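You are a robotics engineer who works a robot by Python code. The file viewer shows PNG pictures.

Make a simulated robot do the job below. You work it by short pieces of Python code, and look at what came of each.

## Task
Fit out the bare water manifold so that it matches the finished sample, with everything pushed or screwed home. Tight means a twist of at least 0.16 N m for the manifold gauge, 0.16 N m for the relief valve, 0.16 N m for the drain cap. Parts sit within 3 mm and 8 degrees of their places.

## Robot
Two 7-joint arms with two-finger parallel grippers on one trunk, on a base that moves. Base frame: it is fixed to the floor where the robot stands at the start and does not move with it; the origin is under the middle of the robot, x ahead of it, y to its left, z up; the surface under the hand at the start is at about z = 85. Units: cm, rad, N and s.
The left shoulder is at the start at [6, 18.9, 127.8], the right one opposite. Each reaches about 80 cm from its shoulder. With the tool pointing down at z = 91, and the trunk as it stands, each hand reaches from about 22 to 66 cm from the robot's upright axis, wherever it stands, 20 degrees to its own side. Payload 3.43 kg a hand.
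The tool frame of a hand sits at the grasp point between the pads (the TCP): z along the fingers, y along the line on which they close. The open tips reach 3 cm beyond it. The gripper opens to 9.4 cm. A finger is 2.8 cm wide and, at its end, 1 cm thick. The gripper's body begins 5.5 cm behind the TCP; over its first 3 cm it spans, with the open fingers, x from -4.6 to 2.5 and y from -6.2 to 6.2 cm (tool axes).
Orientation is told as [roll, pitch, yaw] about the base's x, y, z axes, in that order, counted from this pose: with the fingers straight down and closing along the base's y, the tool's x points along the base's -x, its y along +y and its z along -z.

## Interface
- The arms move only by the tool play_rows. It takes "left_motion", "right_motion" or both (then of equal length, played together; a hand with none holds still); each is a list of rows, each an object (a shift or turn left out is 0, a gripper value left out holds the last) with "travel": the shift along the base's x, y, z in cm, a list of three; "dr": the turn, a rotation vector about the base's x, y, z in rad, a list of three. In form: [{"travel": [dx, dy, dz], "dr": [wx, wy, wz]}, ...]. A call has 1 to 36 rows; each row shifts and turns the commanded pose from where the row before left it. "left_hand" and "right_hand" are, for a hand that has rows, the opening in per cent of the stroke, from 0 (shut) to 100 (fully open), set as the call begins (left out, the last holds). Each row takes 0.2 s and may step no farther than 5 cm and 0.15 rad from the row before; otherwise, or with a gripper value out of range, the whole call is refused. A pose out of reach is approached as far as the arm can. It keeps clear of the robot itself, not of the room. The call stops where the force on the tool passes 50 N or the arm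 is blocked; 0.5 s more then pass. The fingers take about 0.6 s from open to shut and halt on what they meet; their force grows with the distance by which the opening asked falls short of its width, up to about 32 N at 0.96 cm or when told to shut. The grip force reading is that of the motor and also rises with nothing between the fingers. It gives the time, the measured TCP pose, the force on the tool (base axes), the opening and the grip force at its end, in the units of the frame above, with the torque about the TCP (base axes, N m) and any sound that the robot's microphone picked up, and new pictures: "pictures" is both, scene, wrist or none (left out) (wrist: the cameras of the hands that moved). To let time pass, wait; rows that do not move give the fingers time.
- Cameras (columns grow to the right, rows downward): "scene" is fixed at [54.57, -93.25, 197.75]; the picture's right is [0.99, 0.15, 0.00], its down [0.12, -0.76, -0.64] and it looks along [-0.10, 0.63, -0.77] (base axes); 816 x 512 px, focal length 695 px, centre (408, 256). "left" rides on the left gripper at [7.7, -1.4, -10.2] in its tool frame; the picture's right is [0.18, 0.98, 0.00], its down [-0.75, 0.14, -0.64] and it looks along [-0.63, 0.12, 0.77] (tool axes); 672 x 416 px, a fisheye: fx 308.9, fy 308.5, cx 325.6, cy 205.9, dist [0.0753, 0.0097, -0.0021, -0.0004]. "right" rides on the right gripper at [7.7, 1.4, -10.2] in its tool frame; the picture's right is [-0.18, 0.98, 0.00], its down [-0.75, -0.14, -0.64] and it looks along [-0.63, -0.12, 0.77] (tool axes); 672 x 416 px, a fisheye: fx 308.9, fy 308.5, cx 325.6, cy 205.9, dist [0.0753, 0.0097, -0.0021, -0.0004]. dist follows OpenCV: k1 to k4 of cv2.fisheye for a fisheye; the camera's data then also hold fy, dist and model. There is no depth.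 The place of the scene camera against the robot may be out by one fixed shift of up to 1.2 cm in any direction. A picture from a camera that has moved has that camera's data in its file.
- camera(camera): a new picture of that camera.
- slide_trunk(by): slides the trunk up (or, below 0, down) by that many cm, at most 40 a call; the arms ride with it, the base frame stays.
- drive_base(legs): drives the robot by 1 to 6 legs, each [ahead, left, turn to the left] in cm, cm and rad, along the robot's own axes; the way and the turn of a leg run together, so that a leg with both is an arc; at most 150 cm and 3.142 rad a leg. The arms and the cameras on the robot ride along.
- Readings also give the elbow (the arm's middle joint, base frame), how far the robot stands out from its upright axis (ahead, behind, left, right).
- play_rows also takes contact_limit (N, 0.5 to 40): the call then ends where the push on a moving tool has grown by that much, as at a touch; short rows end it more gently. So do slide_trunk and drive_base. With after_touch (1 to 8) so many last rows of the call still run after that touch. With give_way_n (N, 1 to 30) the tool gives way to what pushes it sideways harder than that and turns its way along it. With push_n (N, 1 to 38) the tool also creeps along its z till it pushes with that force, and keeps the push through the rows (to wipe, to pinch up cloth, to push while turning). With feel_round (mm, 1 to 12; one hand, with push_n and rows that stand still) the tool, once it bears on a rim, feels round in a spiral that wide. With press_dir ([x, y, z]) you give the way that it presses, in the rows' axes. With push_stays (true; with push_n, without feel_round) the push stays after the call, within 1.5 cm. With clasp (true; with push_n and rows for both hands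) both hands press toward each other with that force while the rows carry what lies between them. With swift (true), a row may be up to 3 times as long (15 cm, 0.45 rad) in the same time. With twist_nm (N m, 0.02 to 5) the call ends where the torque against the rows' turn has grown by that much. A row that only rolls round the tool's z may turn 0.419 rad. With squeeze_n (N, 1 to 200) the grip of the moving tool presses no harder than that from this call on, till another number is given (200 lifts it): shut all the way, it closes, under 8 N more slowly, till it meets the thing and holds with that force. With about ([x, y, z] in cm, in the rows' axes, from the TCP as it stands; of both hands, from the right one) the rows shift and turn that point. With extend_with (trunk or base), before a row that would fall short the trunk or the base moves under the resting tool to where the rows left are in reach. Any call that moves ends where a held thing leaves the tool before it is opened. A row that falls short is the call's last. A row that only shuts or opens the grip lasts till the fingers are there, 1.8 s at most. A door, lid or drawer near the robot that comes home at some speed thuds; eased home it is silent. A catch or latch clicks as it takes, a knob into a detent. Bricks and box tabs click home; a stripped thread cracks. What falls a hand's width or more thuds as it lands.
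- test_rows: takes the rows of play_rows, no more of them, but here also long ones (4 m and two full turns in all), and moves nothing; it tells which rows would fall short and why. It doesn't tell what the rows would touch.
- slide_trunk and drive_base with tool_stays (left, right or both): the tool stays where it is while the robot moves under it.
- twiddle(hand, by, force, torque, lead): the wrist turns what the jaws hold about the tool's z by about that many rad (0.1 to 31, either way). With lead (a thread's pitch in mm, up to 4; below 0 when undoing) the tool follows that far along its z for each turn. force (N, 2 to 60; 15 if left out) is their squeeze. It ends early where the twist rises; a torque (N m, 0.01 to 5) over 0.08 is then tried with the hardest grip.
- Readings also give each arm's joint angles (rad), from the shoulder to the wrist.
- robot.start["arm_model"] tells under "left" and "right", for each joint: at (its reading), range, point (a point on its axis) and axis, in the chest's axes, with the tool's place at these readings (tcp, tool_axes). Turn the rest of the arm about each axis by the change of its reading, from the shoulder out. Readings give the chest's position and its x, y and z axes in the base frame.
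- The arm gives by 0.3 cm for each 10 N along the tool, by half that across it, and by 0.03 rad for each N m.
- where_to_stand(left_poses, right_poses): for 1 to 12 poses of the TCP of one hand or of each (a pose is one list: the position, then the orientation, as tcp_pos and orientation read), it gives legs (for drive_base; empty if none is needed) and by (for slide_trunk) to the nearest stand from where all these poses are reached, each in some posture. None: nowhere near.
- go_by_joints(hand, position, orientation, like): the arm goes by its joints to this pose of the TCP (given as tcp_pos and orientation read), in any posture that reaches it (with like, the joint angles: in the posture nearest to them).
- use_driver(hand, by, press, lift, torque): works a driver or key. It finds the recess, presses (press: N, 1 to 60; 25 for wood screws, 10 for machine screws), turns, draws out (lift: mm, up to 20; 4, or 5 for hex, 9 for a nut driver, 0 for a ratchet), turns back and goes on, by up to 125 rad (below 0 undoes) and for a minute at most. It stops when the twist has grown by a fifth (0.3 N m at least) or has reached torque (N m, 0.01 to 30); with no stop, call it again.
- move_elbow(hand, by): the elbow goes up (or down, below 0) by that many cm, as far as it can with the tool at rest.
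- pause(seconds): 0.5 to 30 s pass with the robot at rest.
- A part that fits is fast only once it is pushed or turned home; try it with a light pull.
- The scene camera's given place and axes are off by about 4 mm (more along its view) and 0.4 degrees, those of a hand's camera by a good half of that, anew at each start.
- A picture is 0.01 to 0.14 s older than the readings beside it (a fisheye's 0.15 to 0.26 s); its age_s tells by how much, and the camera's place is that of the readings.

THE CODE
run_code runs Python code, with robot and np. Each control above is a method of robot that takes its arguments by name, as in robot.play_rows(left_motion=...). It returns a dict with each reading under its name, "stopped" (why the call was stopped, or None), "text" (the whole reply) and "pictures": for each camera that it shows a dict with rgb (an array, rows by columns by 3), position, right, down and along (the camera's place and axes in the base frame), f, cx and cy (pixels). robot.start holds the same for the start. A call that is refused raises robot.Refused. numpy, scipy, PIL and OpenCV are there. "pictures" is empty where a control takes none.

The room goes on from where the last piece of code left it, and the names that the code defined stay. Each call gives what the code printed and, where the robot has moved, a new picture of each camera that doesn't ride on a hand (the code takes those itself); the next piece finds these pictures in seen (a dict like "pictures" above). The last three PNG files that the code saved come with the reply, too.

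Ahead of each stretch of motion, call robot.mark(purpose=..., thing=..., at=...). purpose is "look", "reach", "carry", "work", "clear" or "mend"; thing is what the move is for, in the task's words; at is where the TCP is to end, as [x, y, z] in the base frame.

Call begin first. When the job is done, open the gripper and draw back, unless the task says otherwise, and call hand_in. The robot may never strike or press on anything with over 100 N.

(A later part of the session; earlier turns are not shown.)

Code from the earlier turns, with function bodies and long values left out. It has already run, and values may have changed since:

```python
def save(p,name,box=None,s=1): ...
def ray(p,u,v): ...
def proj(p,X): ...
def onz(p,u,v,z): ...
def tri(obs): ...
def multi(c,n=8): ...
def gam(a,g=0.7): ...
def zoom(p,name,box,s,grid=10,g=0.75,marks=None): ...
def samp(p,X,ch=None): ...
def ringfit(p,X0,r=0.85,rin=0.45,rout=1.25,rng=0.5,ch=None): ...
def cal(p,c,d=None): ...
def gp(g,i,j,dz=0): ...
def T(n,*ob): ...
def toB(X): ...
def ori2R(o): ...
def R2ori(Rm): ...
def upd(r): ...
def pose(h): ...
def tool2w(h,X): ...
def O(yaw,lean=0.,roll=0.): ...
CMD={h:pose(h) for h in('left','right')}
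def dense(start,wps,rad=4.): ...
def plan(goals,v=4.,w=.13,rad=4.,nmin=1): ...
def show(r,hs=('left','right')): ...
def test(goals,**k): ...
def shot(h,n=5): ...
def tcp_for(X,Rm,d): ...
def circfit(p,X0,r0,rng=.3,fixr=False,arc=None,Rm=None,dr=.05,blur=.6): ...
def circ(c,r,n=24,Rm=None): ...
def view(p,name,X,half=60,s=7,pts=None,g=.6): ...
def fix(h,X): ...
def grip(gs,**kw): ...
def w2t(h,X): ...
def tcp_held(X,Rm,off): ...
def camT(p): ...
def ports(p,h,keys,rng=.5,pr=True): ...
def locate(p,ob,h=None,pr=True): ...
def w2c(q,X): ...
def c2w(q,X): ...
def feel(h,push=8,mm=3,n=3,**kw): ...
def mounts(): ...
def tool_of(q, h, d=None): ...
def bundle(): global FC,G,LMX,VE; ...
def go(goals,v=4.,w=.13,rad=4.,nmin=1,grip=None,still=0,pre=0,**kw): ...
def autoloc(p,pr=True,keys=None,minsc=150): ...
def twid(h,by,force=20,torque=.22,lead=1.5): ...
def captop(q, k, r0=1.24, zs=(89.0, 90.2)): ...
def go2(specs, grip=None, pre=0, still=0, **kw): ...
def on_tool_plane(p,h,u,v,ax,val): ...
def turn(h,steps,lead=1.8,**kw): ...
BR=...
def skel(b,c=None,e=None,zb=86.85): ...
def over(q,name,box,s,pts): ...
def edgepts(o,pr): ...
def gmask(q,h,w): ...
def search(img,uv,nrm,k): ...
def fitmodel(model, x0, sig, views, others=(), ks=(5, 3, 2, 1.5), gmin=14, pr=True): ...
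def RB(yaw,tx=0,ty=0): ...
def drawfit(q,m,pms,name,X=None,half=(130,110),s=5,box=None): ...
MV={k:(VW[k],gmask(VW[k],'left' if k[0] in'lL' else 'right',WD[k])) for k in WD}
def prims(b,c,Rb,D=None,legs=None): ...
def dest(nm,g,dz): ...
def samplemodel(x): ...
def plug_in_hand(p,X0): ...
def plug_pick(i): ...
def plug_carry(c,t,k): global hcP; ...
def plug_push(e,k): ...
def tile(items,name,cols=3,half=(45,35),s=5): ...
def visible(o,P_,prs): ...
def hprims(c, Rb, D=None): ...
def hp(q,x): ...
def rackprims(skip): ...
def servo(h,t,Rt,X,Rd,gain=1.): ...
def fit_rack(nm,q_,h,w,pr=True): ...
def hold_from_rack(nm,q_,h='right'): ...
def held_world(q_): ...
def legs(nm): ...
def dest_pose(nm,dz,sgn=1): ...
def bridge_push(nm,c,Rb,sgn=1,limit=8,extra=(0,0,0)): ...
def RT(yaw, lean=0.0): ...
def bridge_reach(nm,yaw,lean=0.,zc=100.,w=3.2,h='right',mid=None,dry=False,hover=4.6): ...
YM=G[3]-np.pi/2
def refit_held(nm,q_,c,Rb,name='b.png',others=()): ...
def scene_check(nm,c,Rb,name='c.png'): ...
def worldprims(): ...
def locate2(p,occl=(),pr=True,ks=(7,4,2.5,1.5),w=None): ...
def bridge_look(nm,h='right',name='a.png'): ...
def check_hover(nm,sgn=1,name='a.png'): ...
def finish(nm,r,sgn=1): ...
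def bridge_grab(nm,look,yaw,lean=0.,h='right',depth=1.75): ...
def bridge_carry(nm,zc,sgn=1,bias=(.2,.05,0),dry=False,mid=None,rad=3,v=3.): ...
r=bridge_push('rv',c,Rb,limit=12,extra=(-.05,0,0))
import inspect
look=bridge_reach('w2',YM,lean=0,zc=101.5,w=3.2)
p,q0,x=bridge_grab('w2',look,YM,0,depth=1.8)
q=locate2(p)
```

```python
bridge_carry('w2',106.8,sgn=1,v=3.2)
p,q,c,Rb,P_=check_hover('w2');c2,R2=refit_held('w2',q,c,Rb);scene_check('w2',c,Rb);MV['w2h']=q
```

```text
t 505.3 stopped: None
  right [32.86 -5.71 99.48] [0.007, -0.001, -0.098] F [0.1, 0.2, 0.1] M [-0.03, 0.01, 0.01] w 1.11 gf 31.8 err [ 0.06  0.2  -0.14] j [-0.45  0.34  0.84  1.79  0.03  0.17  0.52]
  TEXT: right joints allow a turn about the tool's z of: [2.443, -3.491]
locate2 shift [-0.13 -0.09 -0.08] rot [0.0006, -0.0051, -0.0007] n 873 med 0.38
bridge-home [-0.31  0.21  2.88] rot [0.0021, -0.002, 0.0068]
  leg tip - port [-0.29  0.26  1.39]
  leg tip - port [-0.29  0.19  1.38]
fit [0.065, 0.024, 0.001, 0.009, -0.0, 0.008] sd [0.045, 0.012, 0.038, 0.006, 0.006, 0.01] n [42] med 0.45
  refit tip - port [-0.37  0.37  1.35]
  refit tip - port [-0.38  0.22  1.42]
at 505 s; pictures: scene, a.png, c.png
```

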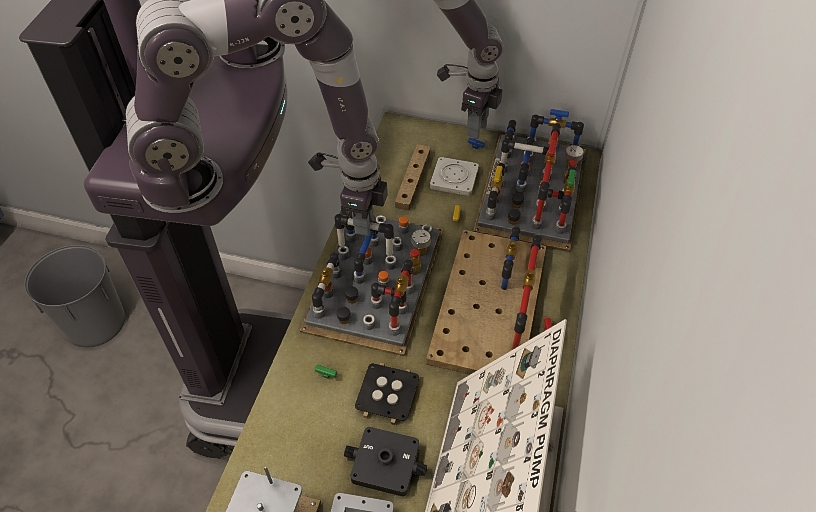

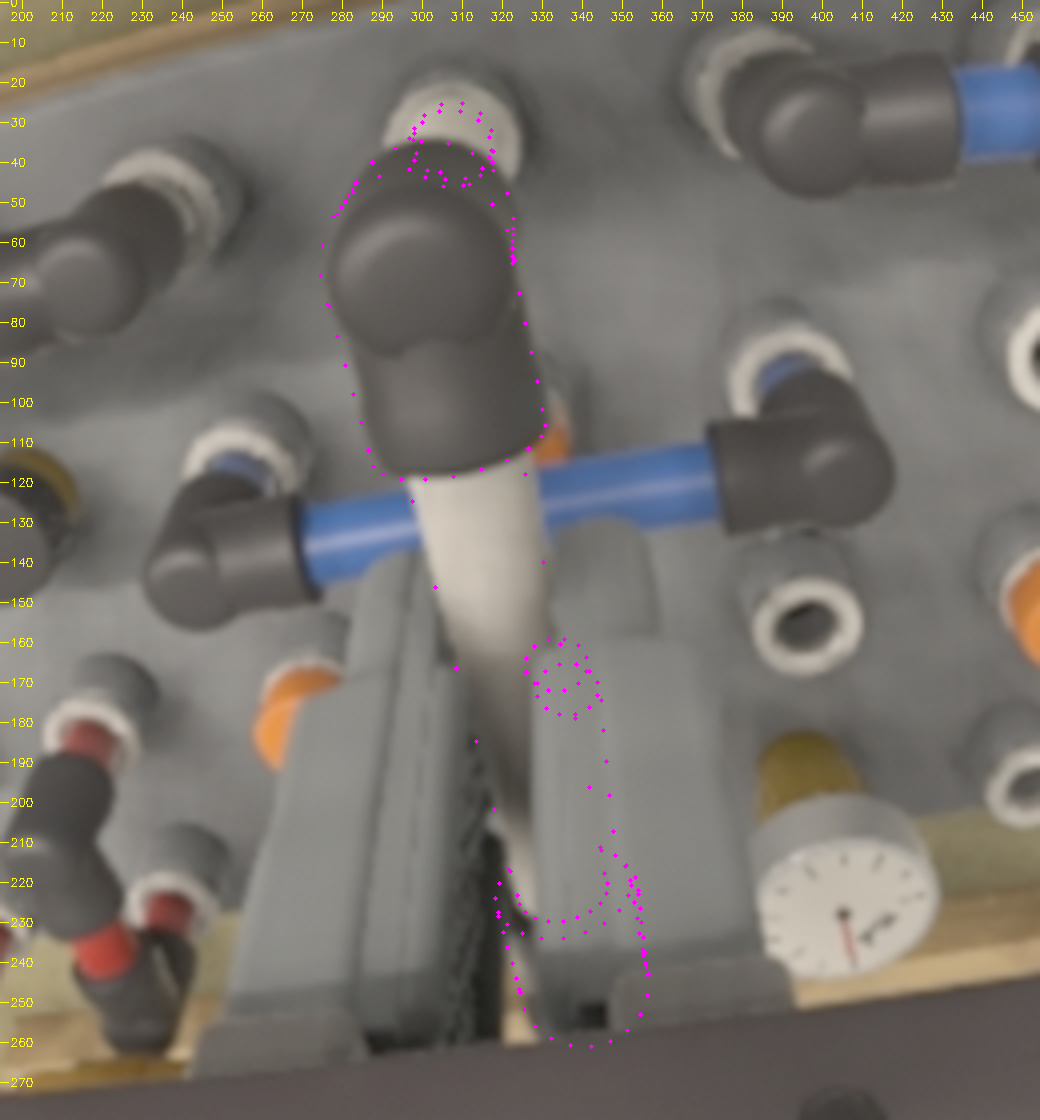

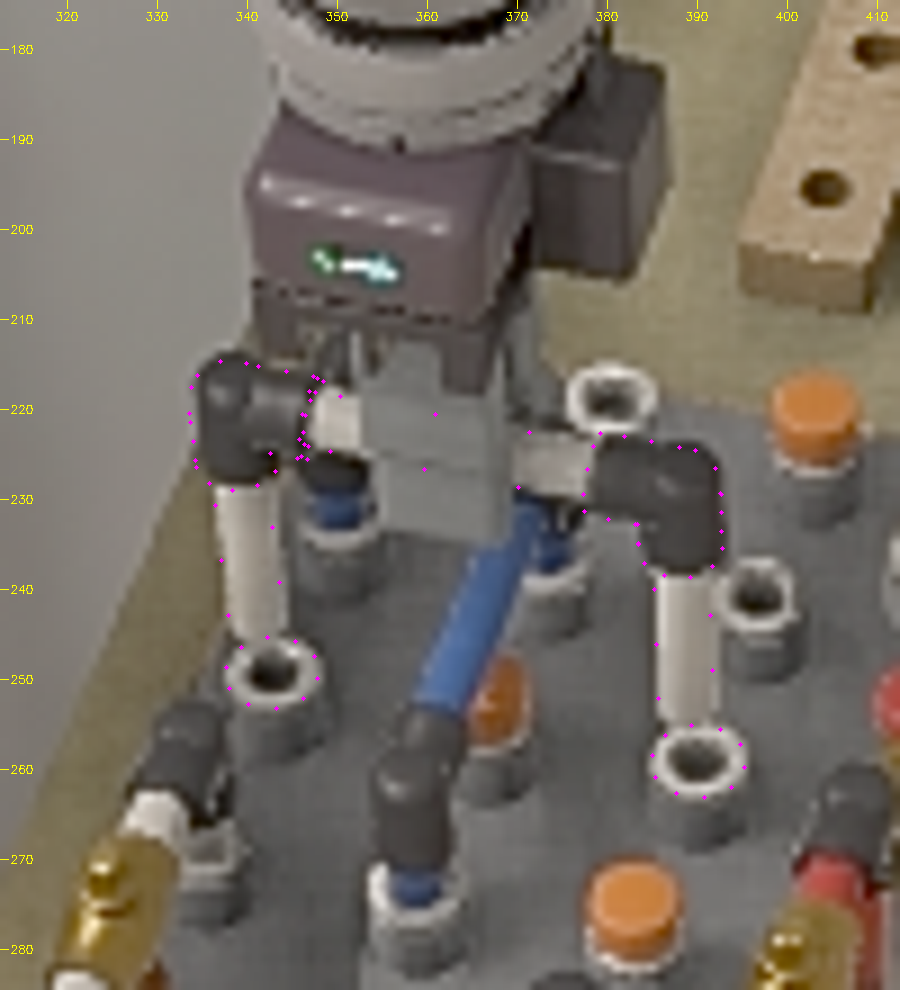

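```python
r=bridge_push('w2',c,Rb,limit=12,extra=(.03,-.04,0)); ok=finish('w2',r)
```

```text
t 508.7 stopped: stopped in row 14 (right hand): the force on the tool changed by as much as was asked; the commanded pose now lies on the row's line, as far along as the tool got
  right [32.93 -6.05 96.62] [0.006, -0.002, -0.106] F [-3.0, 0.8, 0.0] M [0.09, -0.13, 0.06] w 1.11 gf 32.0 err [0. 0. 0.] j [-0.44  0.43  0.87  1.72  0.04  0.11  0.51]
  TEXT: right joints allow a turn about the tool's z of: [5.236, -3.491] | heard: snap | stopped in row 14 (right hand): the force on the tool changed by as much as was asked; the commanded pose now lies on the row's line, as far along as the tool got
locate2 shift [-0.06 -0.08 -0.07] rot [0.0003, -0.0042, -0.0018] n 788 med 0.46
bridge-home [ 0.01 -0.05 -0.03] rot [0.0024, -0.0036, -0.0013]
  leg tip - port [ 0.04 -0.03 -1.52]
  leg tip - port [ 0.04 -0.02 -1.55]
HOME
at 509 s; pictures: scene, b.png, c.png
```

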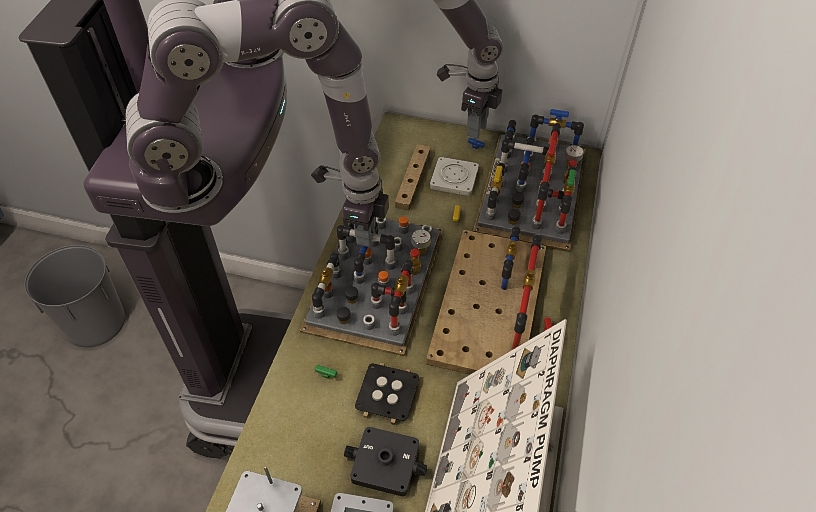

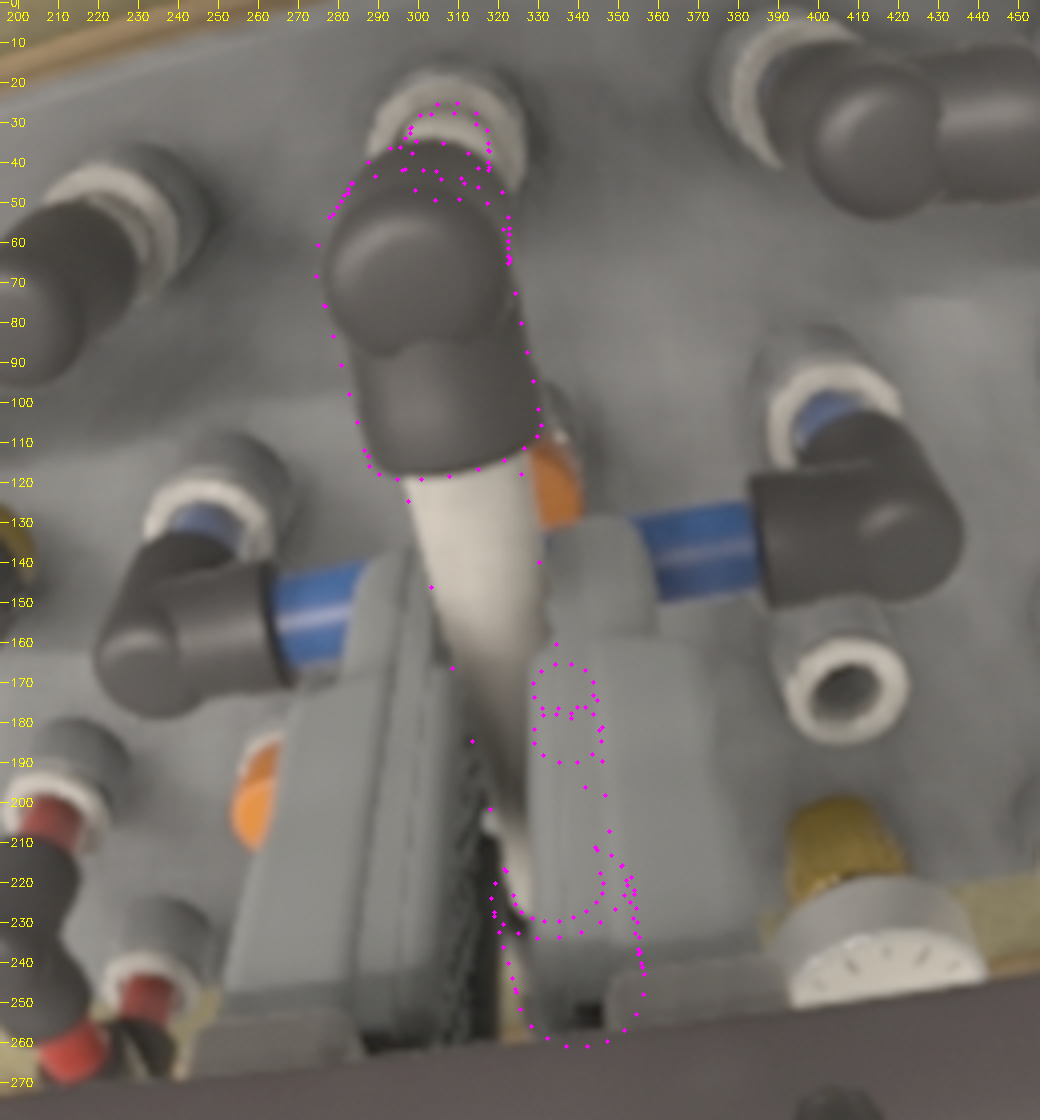

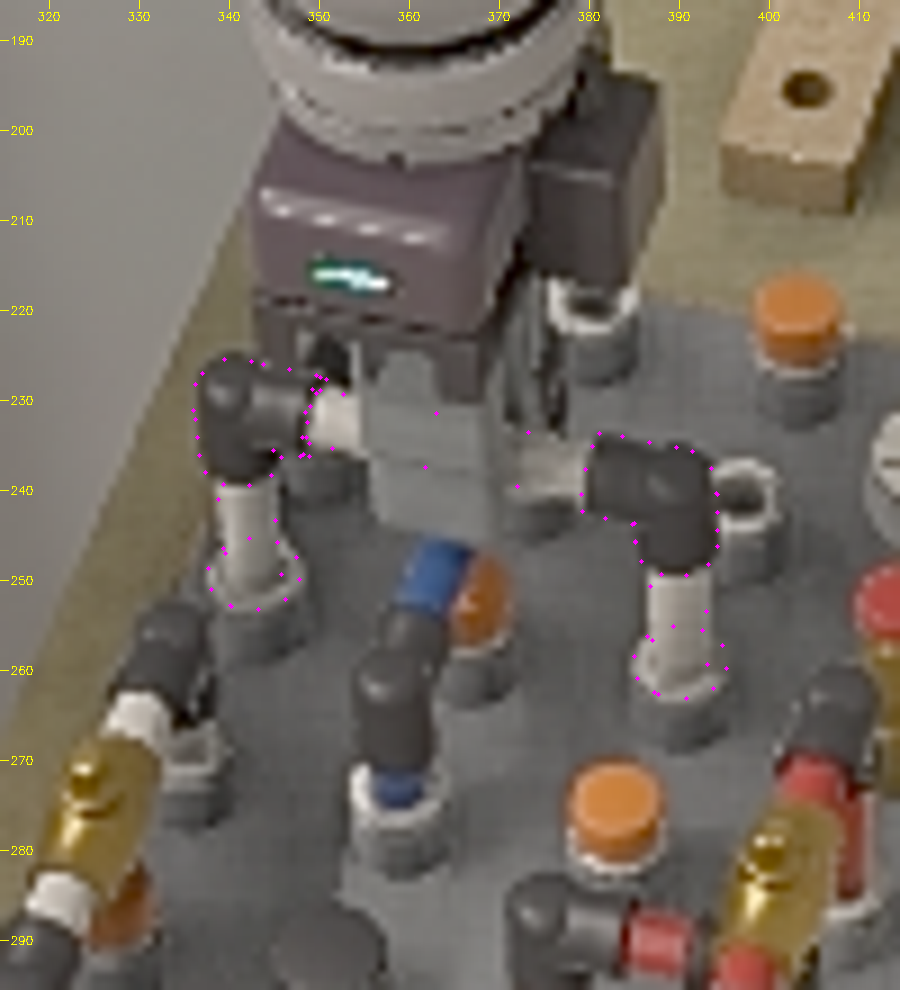

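```python
print(BR['bv'],BR['rl'])
for lean in (0,.06,.12,.18):
    print(lean); bridge_reach('bv',YM,lean=lean,zc=101.5,dry=True,hover=5.4)
for lean in (0,.06,.12,.18):
    print('rl',lean); bridge_reach('rl',YM,lean=lean,zc=103.5,dry=True,hover=5.4)
```

```text
{'c': array([61.76, -3.33, 92.48]), 'L': 10, 'v': 1, 'leg': 5.75} {'c': array([ 65.25, -12.21,  95.1 ]), 'L': 20, 'v': 1, 'leg': 8.25}
0
{'right': 17}
right hand would fall short: row 14, 15 (row 14: joint 6 at its end (1 is at the shoulder); short by 0.7 cm and 0.035 rad; no clear posture reaches the last pose from here; it does with the base 10.0 cm ahead and 0.0 to the left; it does with the tool turned by [0.157, -0.209, 0.0] rad about the base axes; with extend_with the robot looks for a place from which the rows are in reach)
0.06
{'right': 17}
every row is in reach
0.12
{'right': 17}
every row is in reach
0.18
{'right': 17}
every row is in reach
rl 0
{'right': 17}
right hand would fall short: row 14, 15 (row 14: joint 6 at its end (1 is at the shoulder); short by 2.7 cm and 0.122 rad; no clear posture reaches the last pose from here; it does with the base 10.0 cm ahead and 0.0 to the left; it does with the tool turned by [0.332, -0.401, 0.0] rad about the base axes; with extend_with the robot looks for a place from which the rows are in reach)
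rl 0.06
{'right': 17}
right hand would fall short: row 15 (row 15: joint 6 at its end (1 is at the shoulder); short by 2.1 cm and 0.07 rad; no clear posture reaches the last pose from here; it does with the base 10.0 cm ahead and 0.0 to the left; it does with the tool turned by [0.157, -0.209, 0.017] rad about the base axes; with extend_with the robot looks for a place from which the rows are in reach)
rl 0.12
{'right': 17}
every row is in reach
rl 0.18
{'right': 17}
every row is in reach
at 509 s; pictures: scene
```

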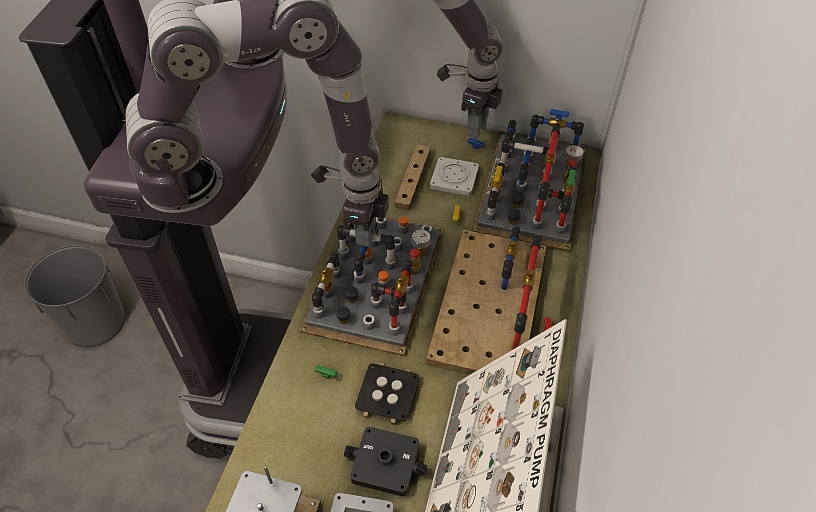

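```python
Rd=RT(YM,.12);Xg=BR['bv']['c']-Rd[:,2]*1.9
test({'right':[(CMD['right'][0]+[0,0,5],None,3),(Xg+[-1,0,7],Rd,3),(Xg,Rd,.1),(Xg+[0,0,6],Rd,3),(Xg+[-10,3,9],RT(YM+.5,.12))]})
look=bridge_reach('bv',YM,lean=.12,zc=101.5,w=3.2,hover=5.6)
```

```text
{'right': 22}
every row is in reach
t 513.7 stopped: None
  right [60.88 -3.47 98.02] [0.118, 0.004, -1.669] F [0.3, 1.2, 0.2] M [-0.02, 0.0, -0.02] w 3.21 gf 0.0 err [-0.02 -0.11 -0.02] j [-0.29  1.2   0.26  0.76 -0.06  0.8   2.  ]
  TEXT: right joints allow a turn about the tool's z of: [0.873, -4.887]
locate2 shift [ 0.27  0.06 -0.01] rot [-0.0001, -0.0015, 0.0001] n 839 med 0.45
fit [61.763, -3.327, 92.476, -0.001] sd [0.005, 0.01, 0.01, 0.002] n [167] med 0.87
fit-known [ 0.  0. -0.] in tool [-0.02 -0.11  5.54] [0.12, 0.003, -1.67]
at 514 s; pictures: scene, a.png
```

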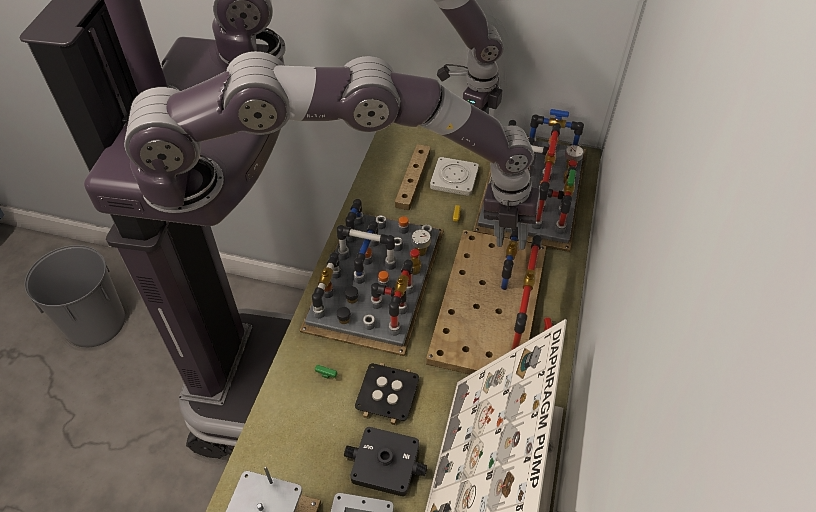

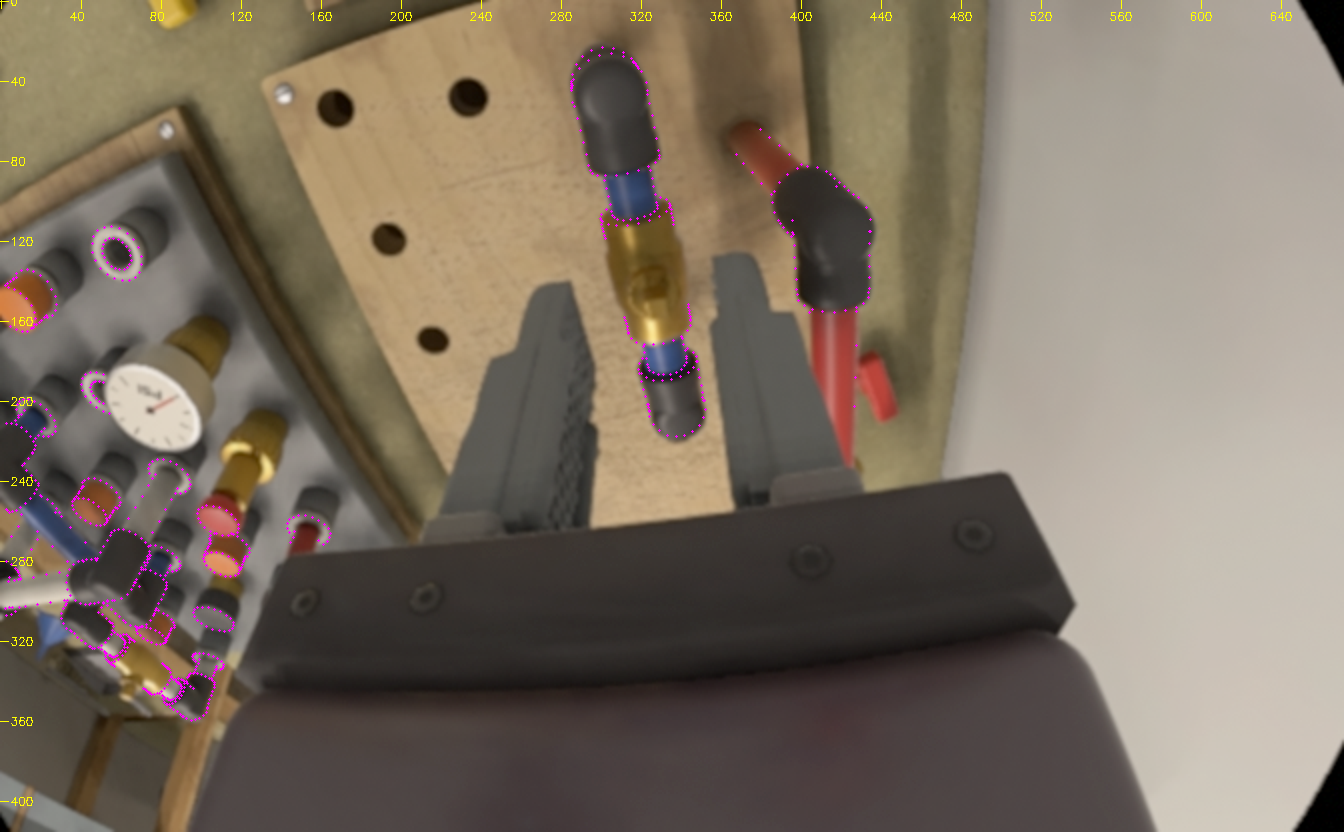

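```python
MV['bvA']=look[0]
p,q0,x=bridge_grab('bv',look,YM,.12,depth=1.85)
q=locate2(p);hold_from_rack('bv',q);MV['bvg']=q
print(legs('bv'),dest_pose('bv',3.0,1))
bridge_carry('bv',104.,sgn=1,dry=True)
```

```text
t 515.4 stopped: None
  right [61.51 -3.48 94.38] [0.116, 0.004, -1.671] F [0.2, -0.1, -0.5] M [0.03, 0.02, 0.01] w 3.21 gf 0.1 err [ 0.25 -0.08  0.02] j [-0.29  1.34  0.22  0.67 -0.06  0.8   2.  ]
  TEXT: right joints allow a turn about the tool's z of: [0.873, -4.887]
locate2 shift [0.26 0.1  0.13] rot [-0.0006, -0.0016, 0.0006] n 670 med 0.46
fit [61.762, -3.33, 92.478, -0.0] sd [0.004, 0.009, 0.009, 0.002] n [163] med 0.89
fit-known [-0.  0.  0.] in tool [ 0.03 -0.05  1.87] [0.119, 0.004, -1.67]
t 516.0 stopped: None
  right [61.49 -3.49 94.39] [0.116, 0.002, -1.669] F [1.3, 0.0, -0.1] M [0.0, 0.01, 0.0] w 1.96 gf 32.0 err [ 0.23 -0.09  0.03] j [-0.29  1.34  0.22  0.67 -0.06  0.8   2.  ]
  TEXT: right joints allow a turn about the tool's z of: [0.873, -4.887]
locate2 shift [0.28 0.1  0.05] rot [-0.0007, -0.0023, 0.0006] n 618 med 0.55
in tool [ 0.05 -0.05  1.81] [3.138, -0.119, 1.573]
7.3833982016672195 (array([39.15,  3.31, 99.47]), array([[-1.  ,  0.1 ,  0.01],
       [ 0.1 ,  0.99,  0.12],
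       [ 0.  ,  0.12, -0.99]]))
{'right': 18}
every row is in reach
at 516 s; pictures: scene, b.png
```

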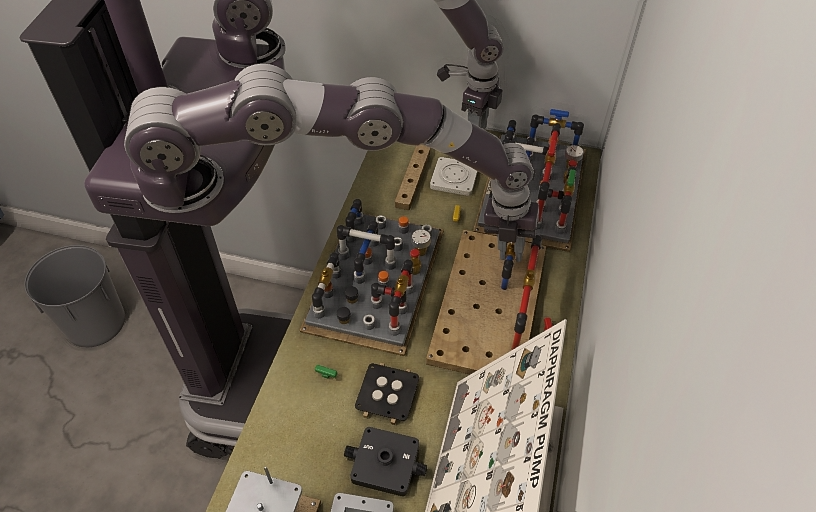

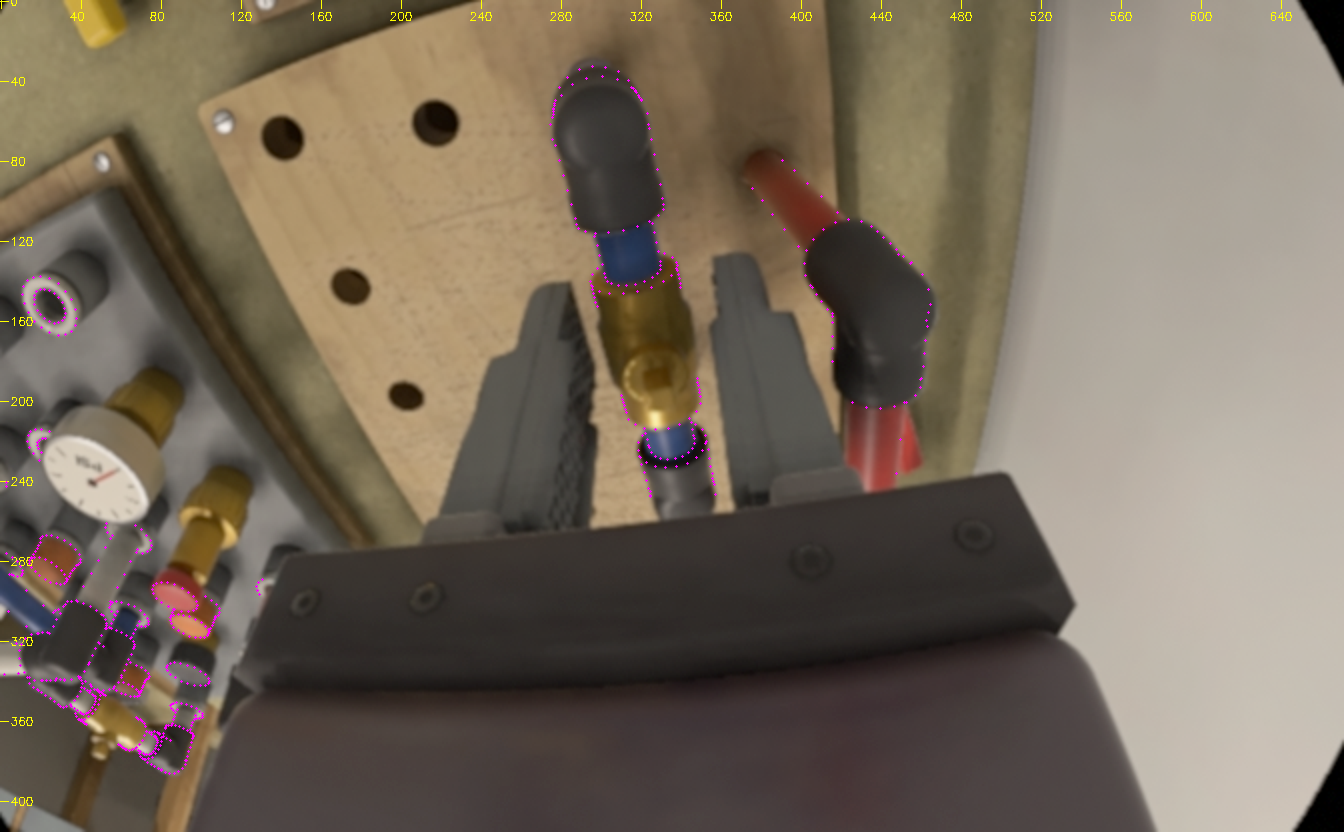

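```python
bridge_carry('bv',103.3,sgn=1,v=3.2,bias=(.1,.1,-.1))
p,q,c,Rb,P_=check_hover('bv');c2,R2=refit_held('bv',q,c,Rb);scene_check('bv',c,Rb);MV['bvh']=q
```

```text
t 520.1 stopped: None
  right [39.11  2.96 99.35] [0.118, 0.01, -0.099] F [0.2, -0.4, 0.2] M [-0.02, 0.02, 0.02] w 1.96 gf 32.2 err [ 0.06 -0.25 -0.22] j [-0.54  0.54  0.74  1.47  0.29  0.35  0.36]
  TEXT: right joints allow a turn about the tool's z of: [2.618, -3.491]
locate2 shift [ 0.15 -0.03  0.06] rot [-0.0002, 0.0013, 0.0027] n 795 med 0.42
bridge-home [-0.03 -0.09  2.9 ] rot [-0.0017, 0.0085, 0.0019]
  leg tip - port [-0.09 -0.09  1.36]
  leg tip - port [-0.09 -0.11  1.44]
fit [-0.0, 0.005, 0.013, 0.001, -0.005, 0.006] sd [0.006, 0.011, 0.021, 0.004, 0.004, 0.002] n [100] med 0.49
  refit tip - port [-0.09 -0.02  1.37]
  refit tip - port [-0.1  -0.1   1.46]
at 520 s; pictures: scene, a.png, c.png
```

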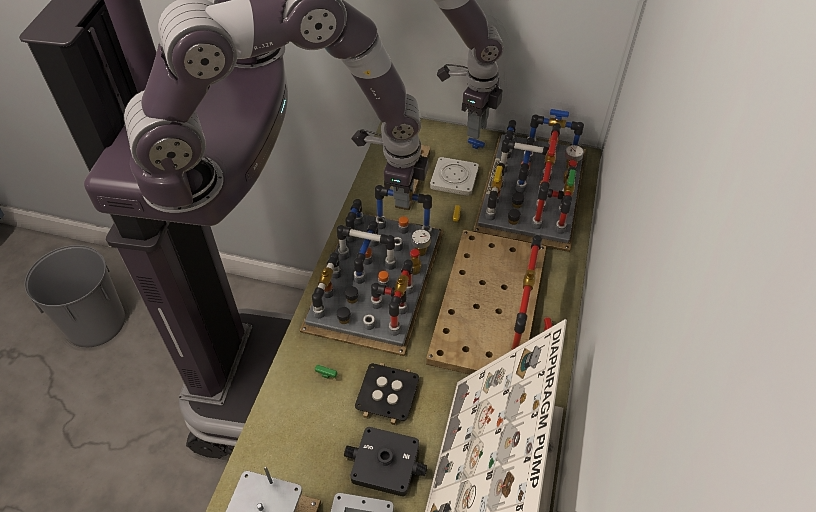

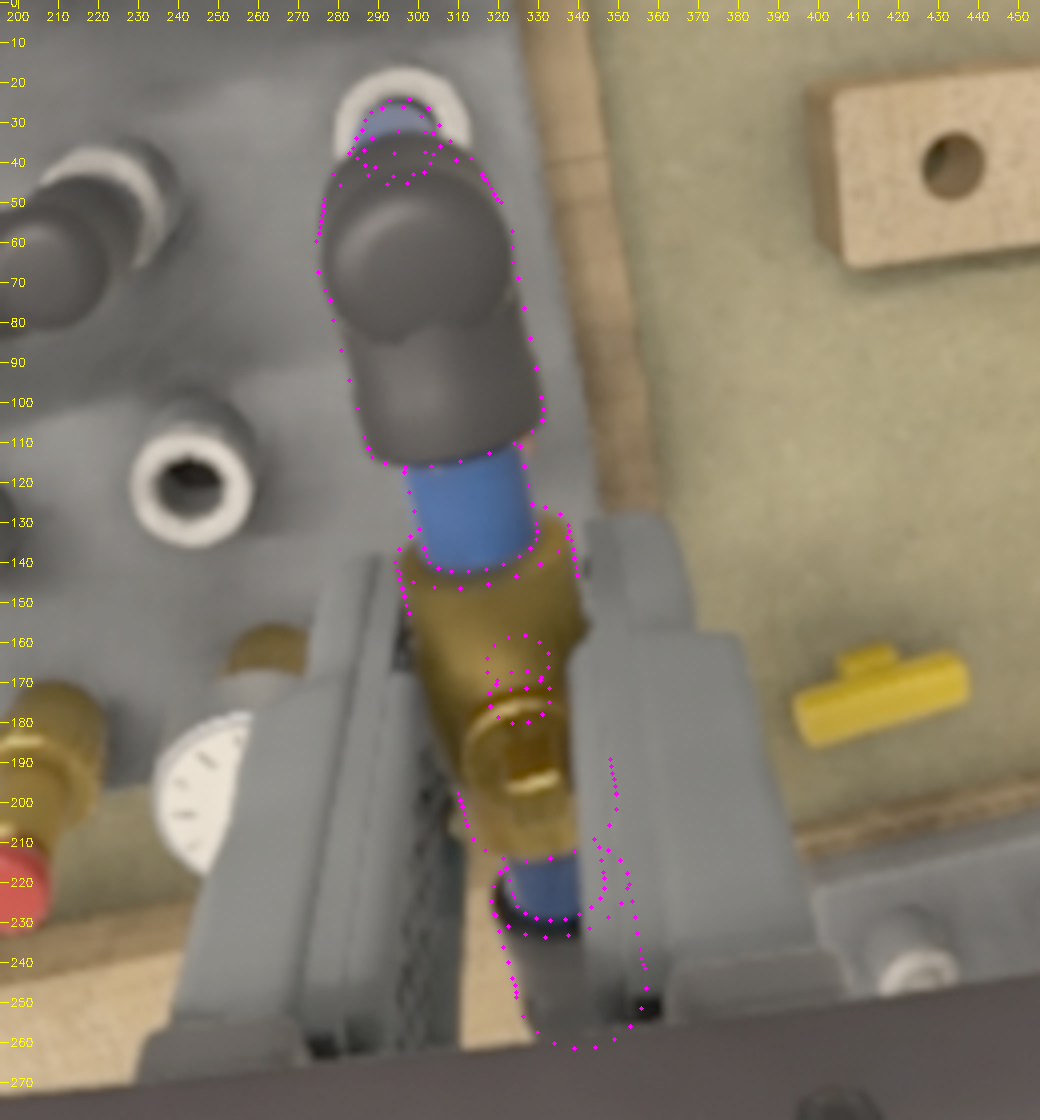

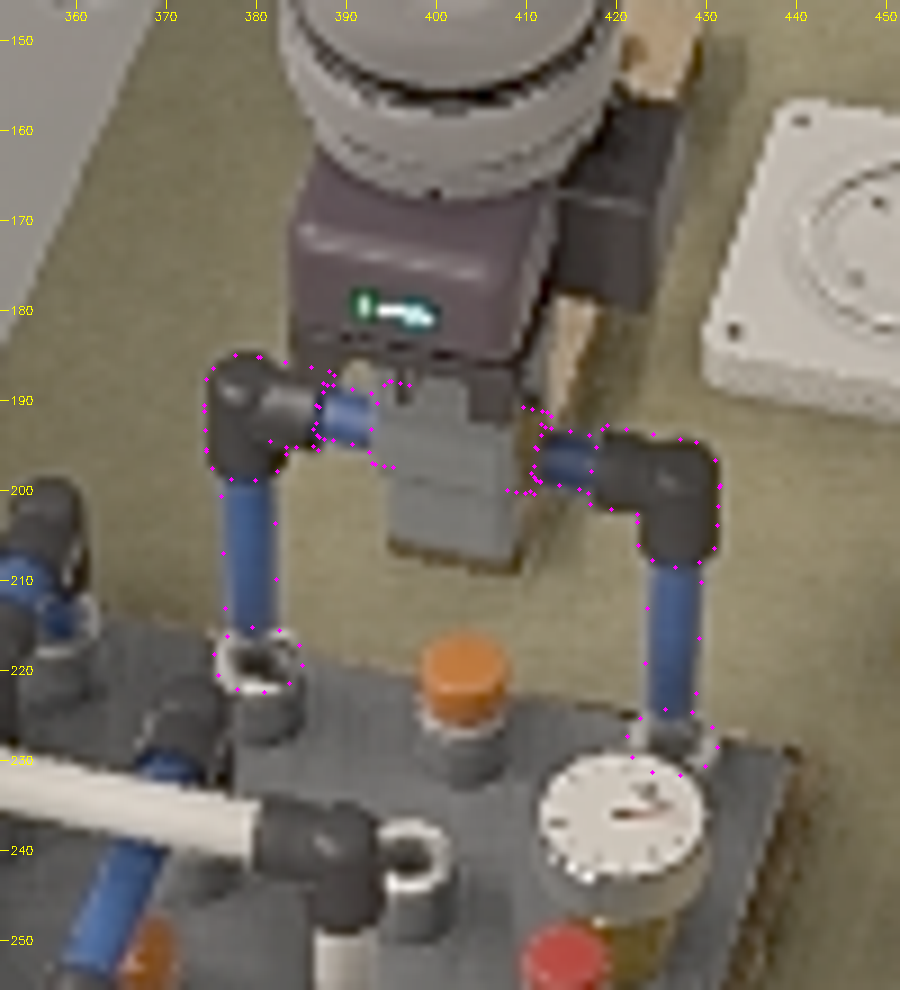

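```python
r=bridge_push('bv',c,Rb,limit=12,extra=(0,-.02,0)); ok=finish('bv',r)
```

```text
t 523.4 stopped: stopped in row 14 (right hand): the force on the tool changed by as much as was asked; the commanded pose now lies on the row's line, as far along as the tool got
  right [38.99  3.26 96.51] [0.119, 0.002, -0.102] F [-2.6, 0.5, 0.0] M [0.06, -0.01, 0.01] w 1.96 gf 31.4 err [0. 0. 0.] j [-0.54  0.61  0.76  1.41  0.33  0.3   0.33]
  TEXT: right joints allow a turn about the tool's z of: [2.793, -3.491] | heard: snap | stopped in row 14 (right hand): the force on the tool changed by as much as was asked; the commanded pose now lies on the row's line, as far along as the tool got
locate2 shift [ 0.07 -0.17 -0.1 ] rot [0.0018, -0.0021, -0.0004] n 675 med 0.47
bridge-home [-0.01  0.01  0.01] rot [0.0007, -0.0005, -0.0]
  leg tip - port [-0.    0.02 -1.49]
  leg tip - port [-0.    0.02 -1.5 ]
HOME
at 523 s; pictures: scene, b.png, c.png
```

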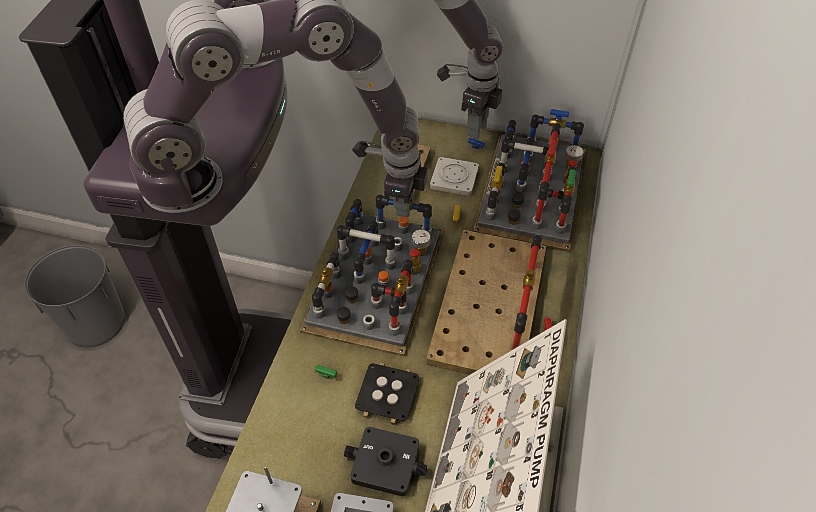

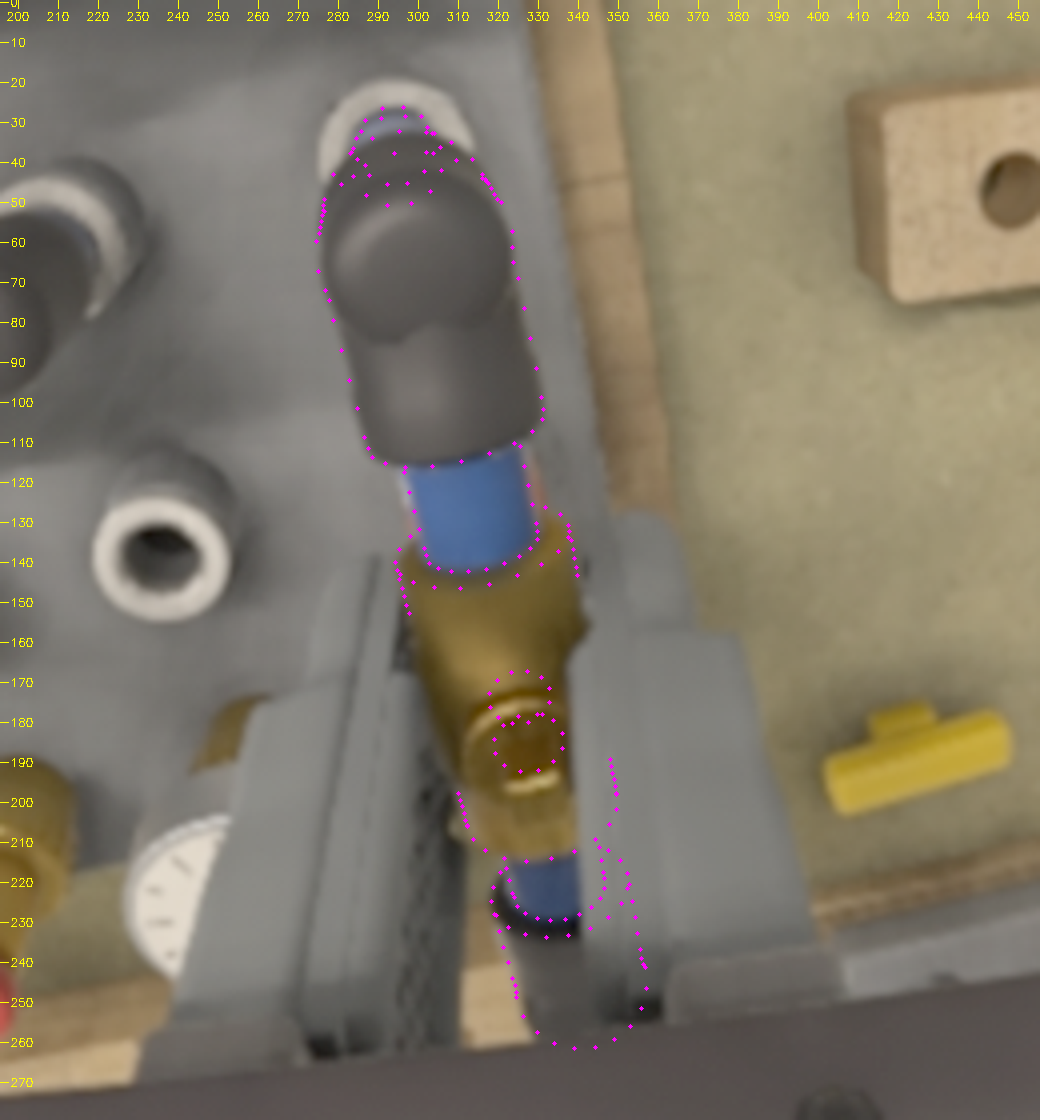

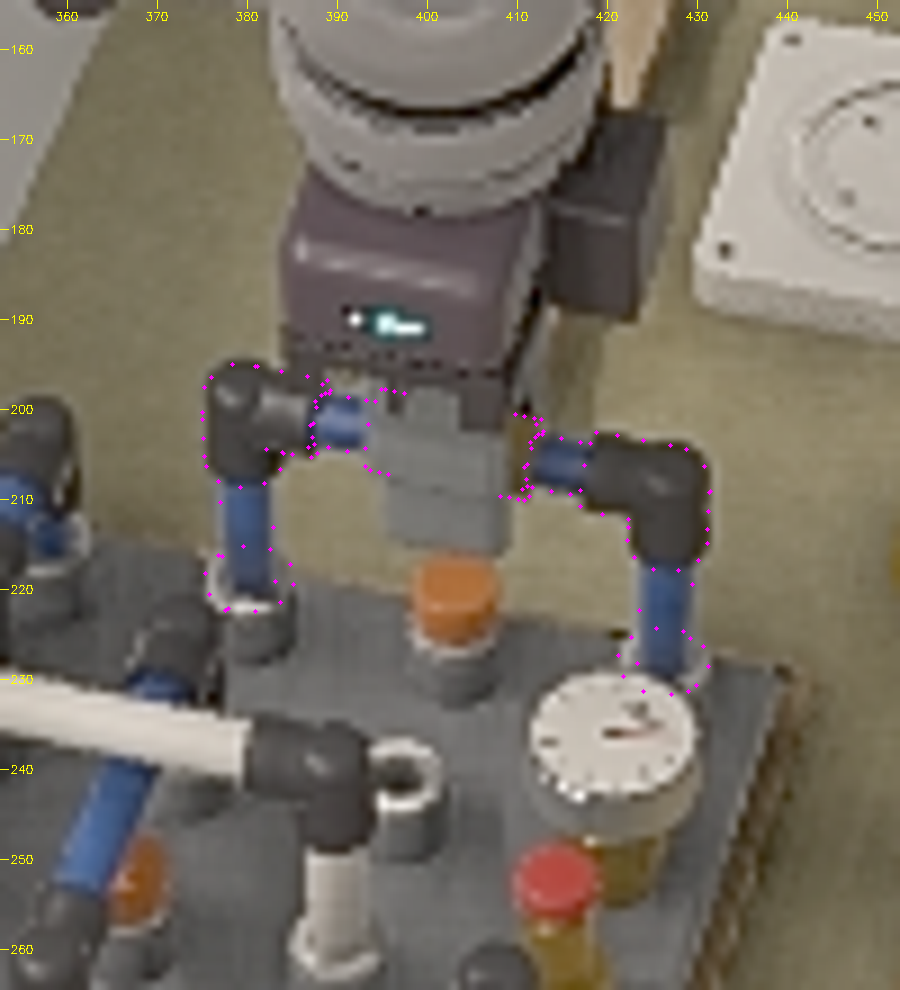

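```python
for lean in(.12,.14,.16):
    Rd=RT(YM,lean);Xg=BR['rl']['c']-Rd[:,2]*1.85
    test({'right':[(CMD['right'][0]+[0,0,5],None,3),(Xg+[-1,0,6],Rd,3),(Xg,Rd,.1),(Xg+[0,0,6],Rd,3),(Xg+[-12,0,11.5],Rd),(np.array([37,-11.4,108.6]),Rd),(np.array([37,-11.4,99]),Rd)]})
```

```text
{'right': 27}
every row is in reach
{'right': 27}
every row is in reach
{'right': 27}
every row is in reach
at 523 s; pictures: scene
```

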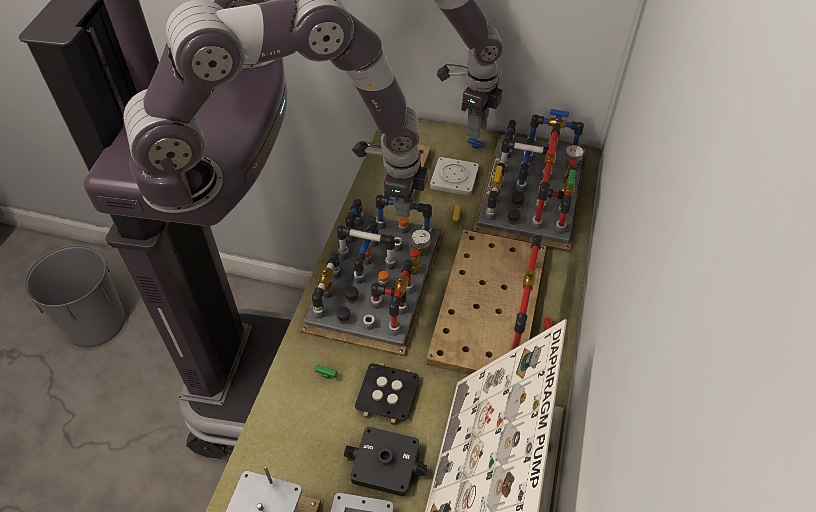

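```python
look=bridge_reach('rl',YM,lean=.14,zc=102.3,w=3.2,hover=5.6);MV['rlA']=look[0]
```

```text
t 528.1 stopped: None
  right [ 64.35 -12.34 100.74] [0.14, -0.001, -1.667] F [0.2, -0.7, 0.0] M [-0.01, -0.02, 0.01] w 3.25 gf 0.0 err [ 0.08 -0.11  0.09] j [-0.12  1.21  0.21  0.73 -0.04  0.85  1.82]
  TEXT: right joints allow a turn about the tool's z of: [1.047, -4.712]
locate2 shift [ 0.19 -0.03 -0.09] rot [-0.0031, 0.0006, 0.0008] n 699 med 0.52
fit [65.248, -12.225, 95.095, 0.002] sd [0.005, 0.016, 0.014, 0.001] n [127] med 0.55
fit-known [-0.   -0.01 -0.01] in tool [ 0.01 -0.11  5.6 ] [0.143, -0.004, -1.666]
at 528 s; pictures: scene, a.png
```

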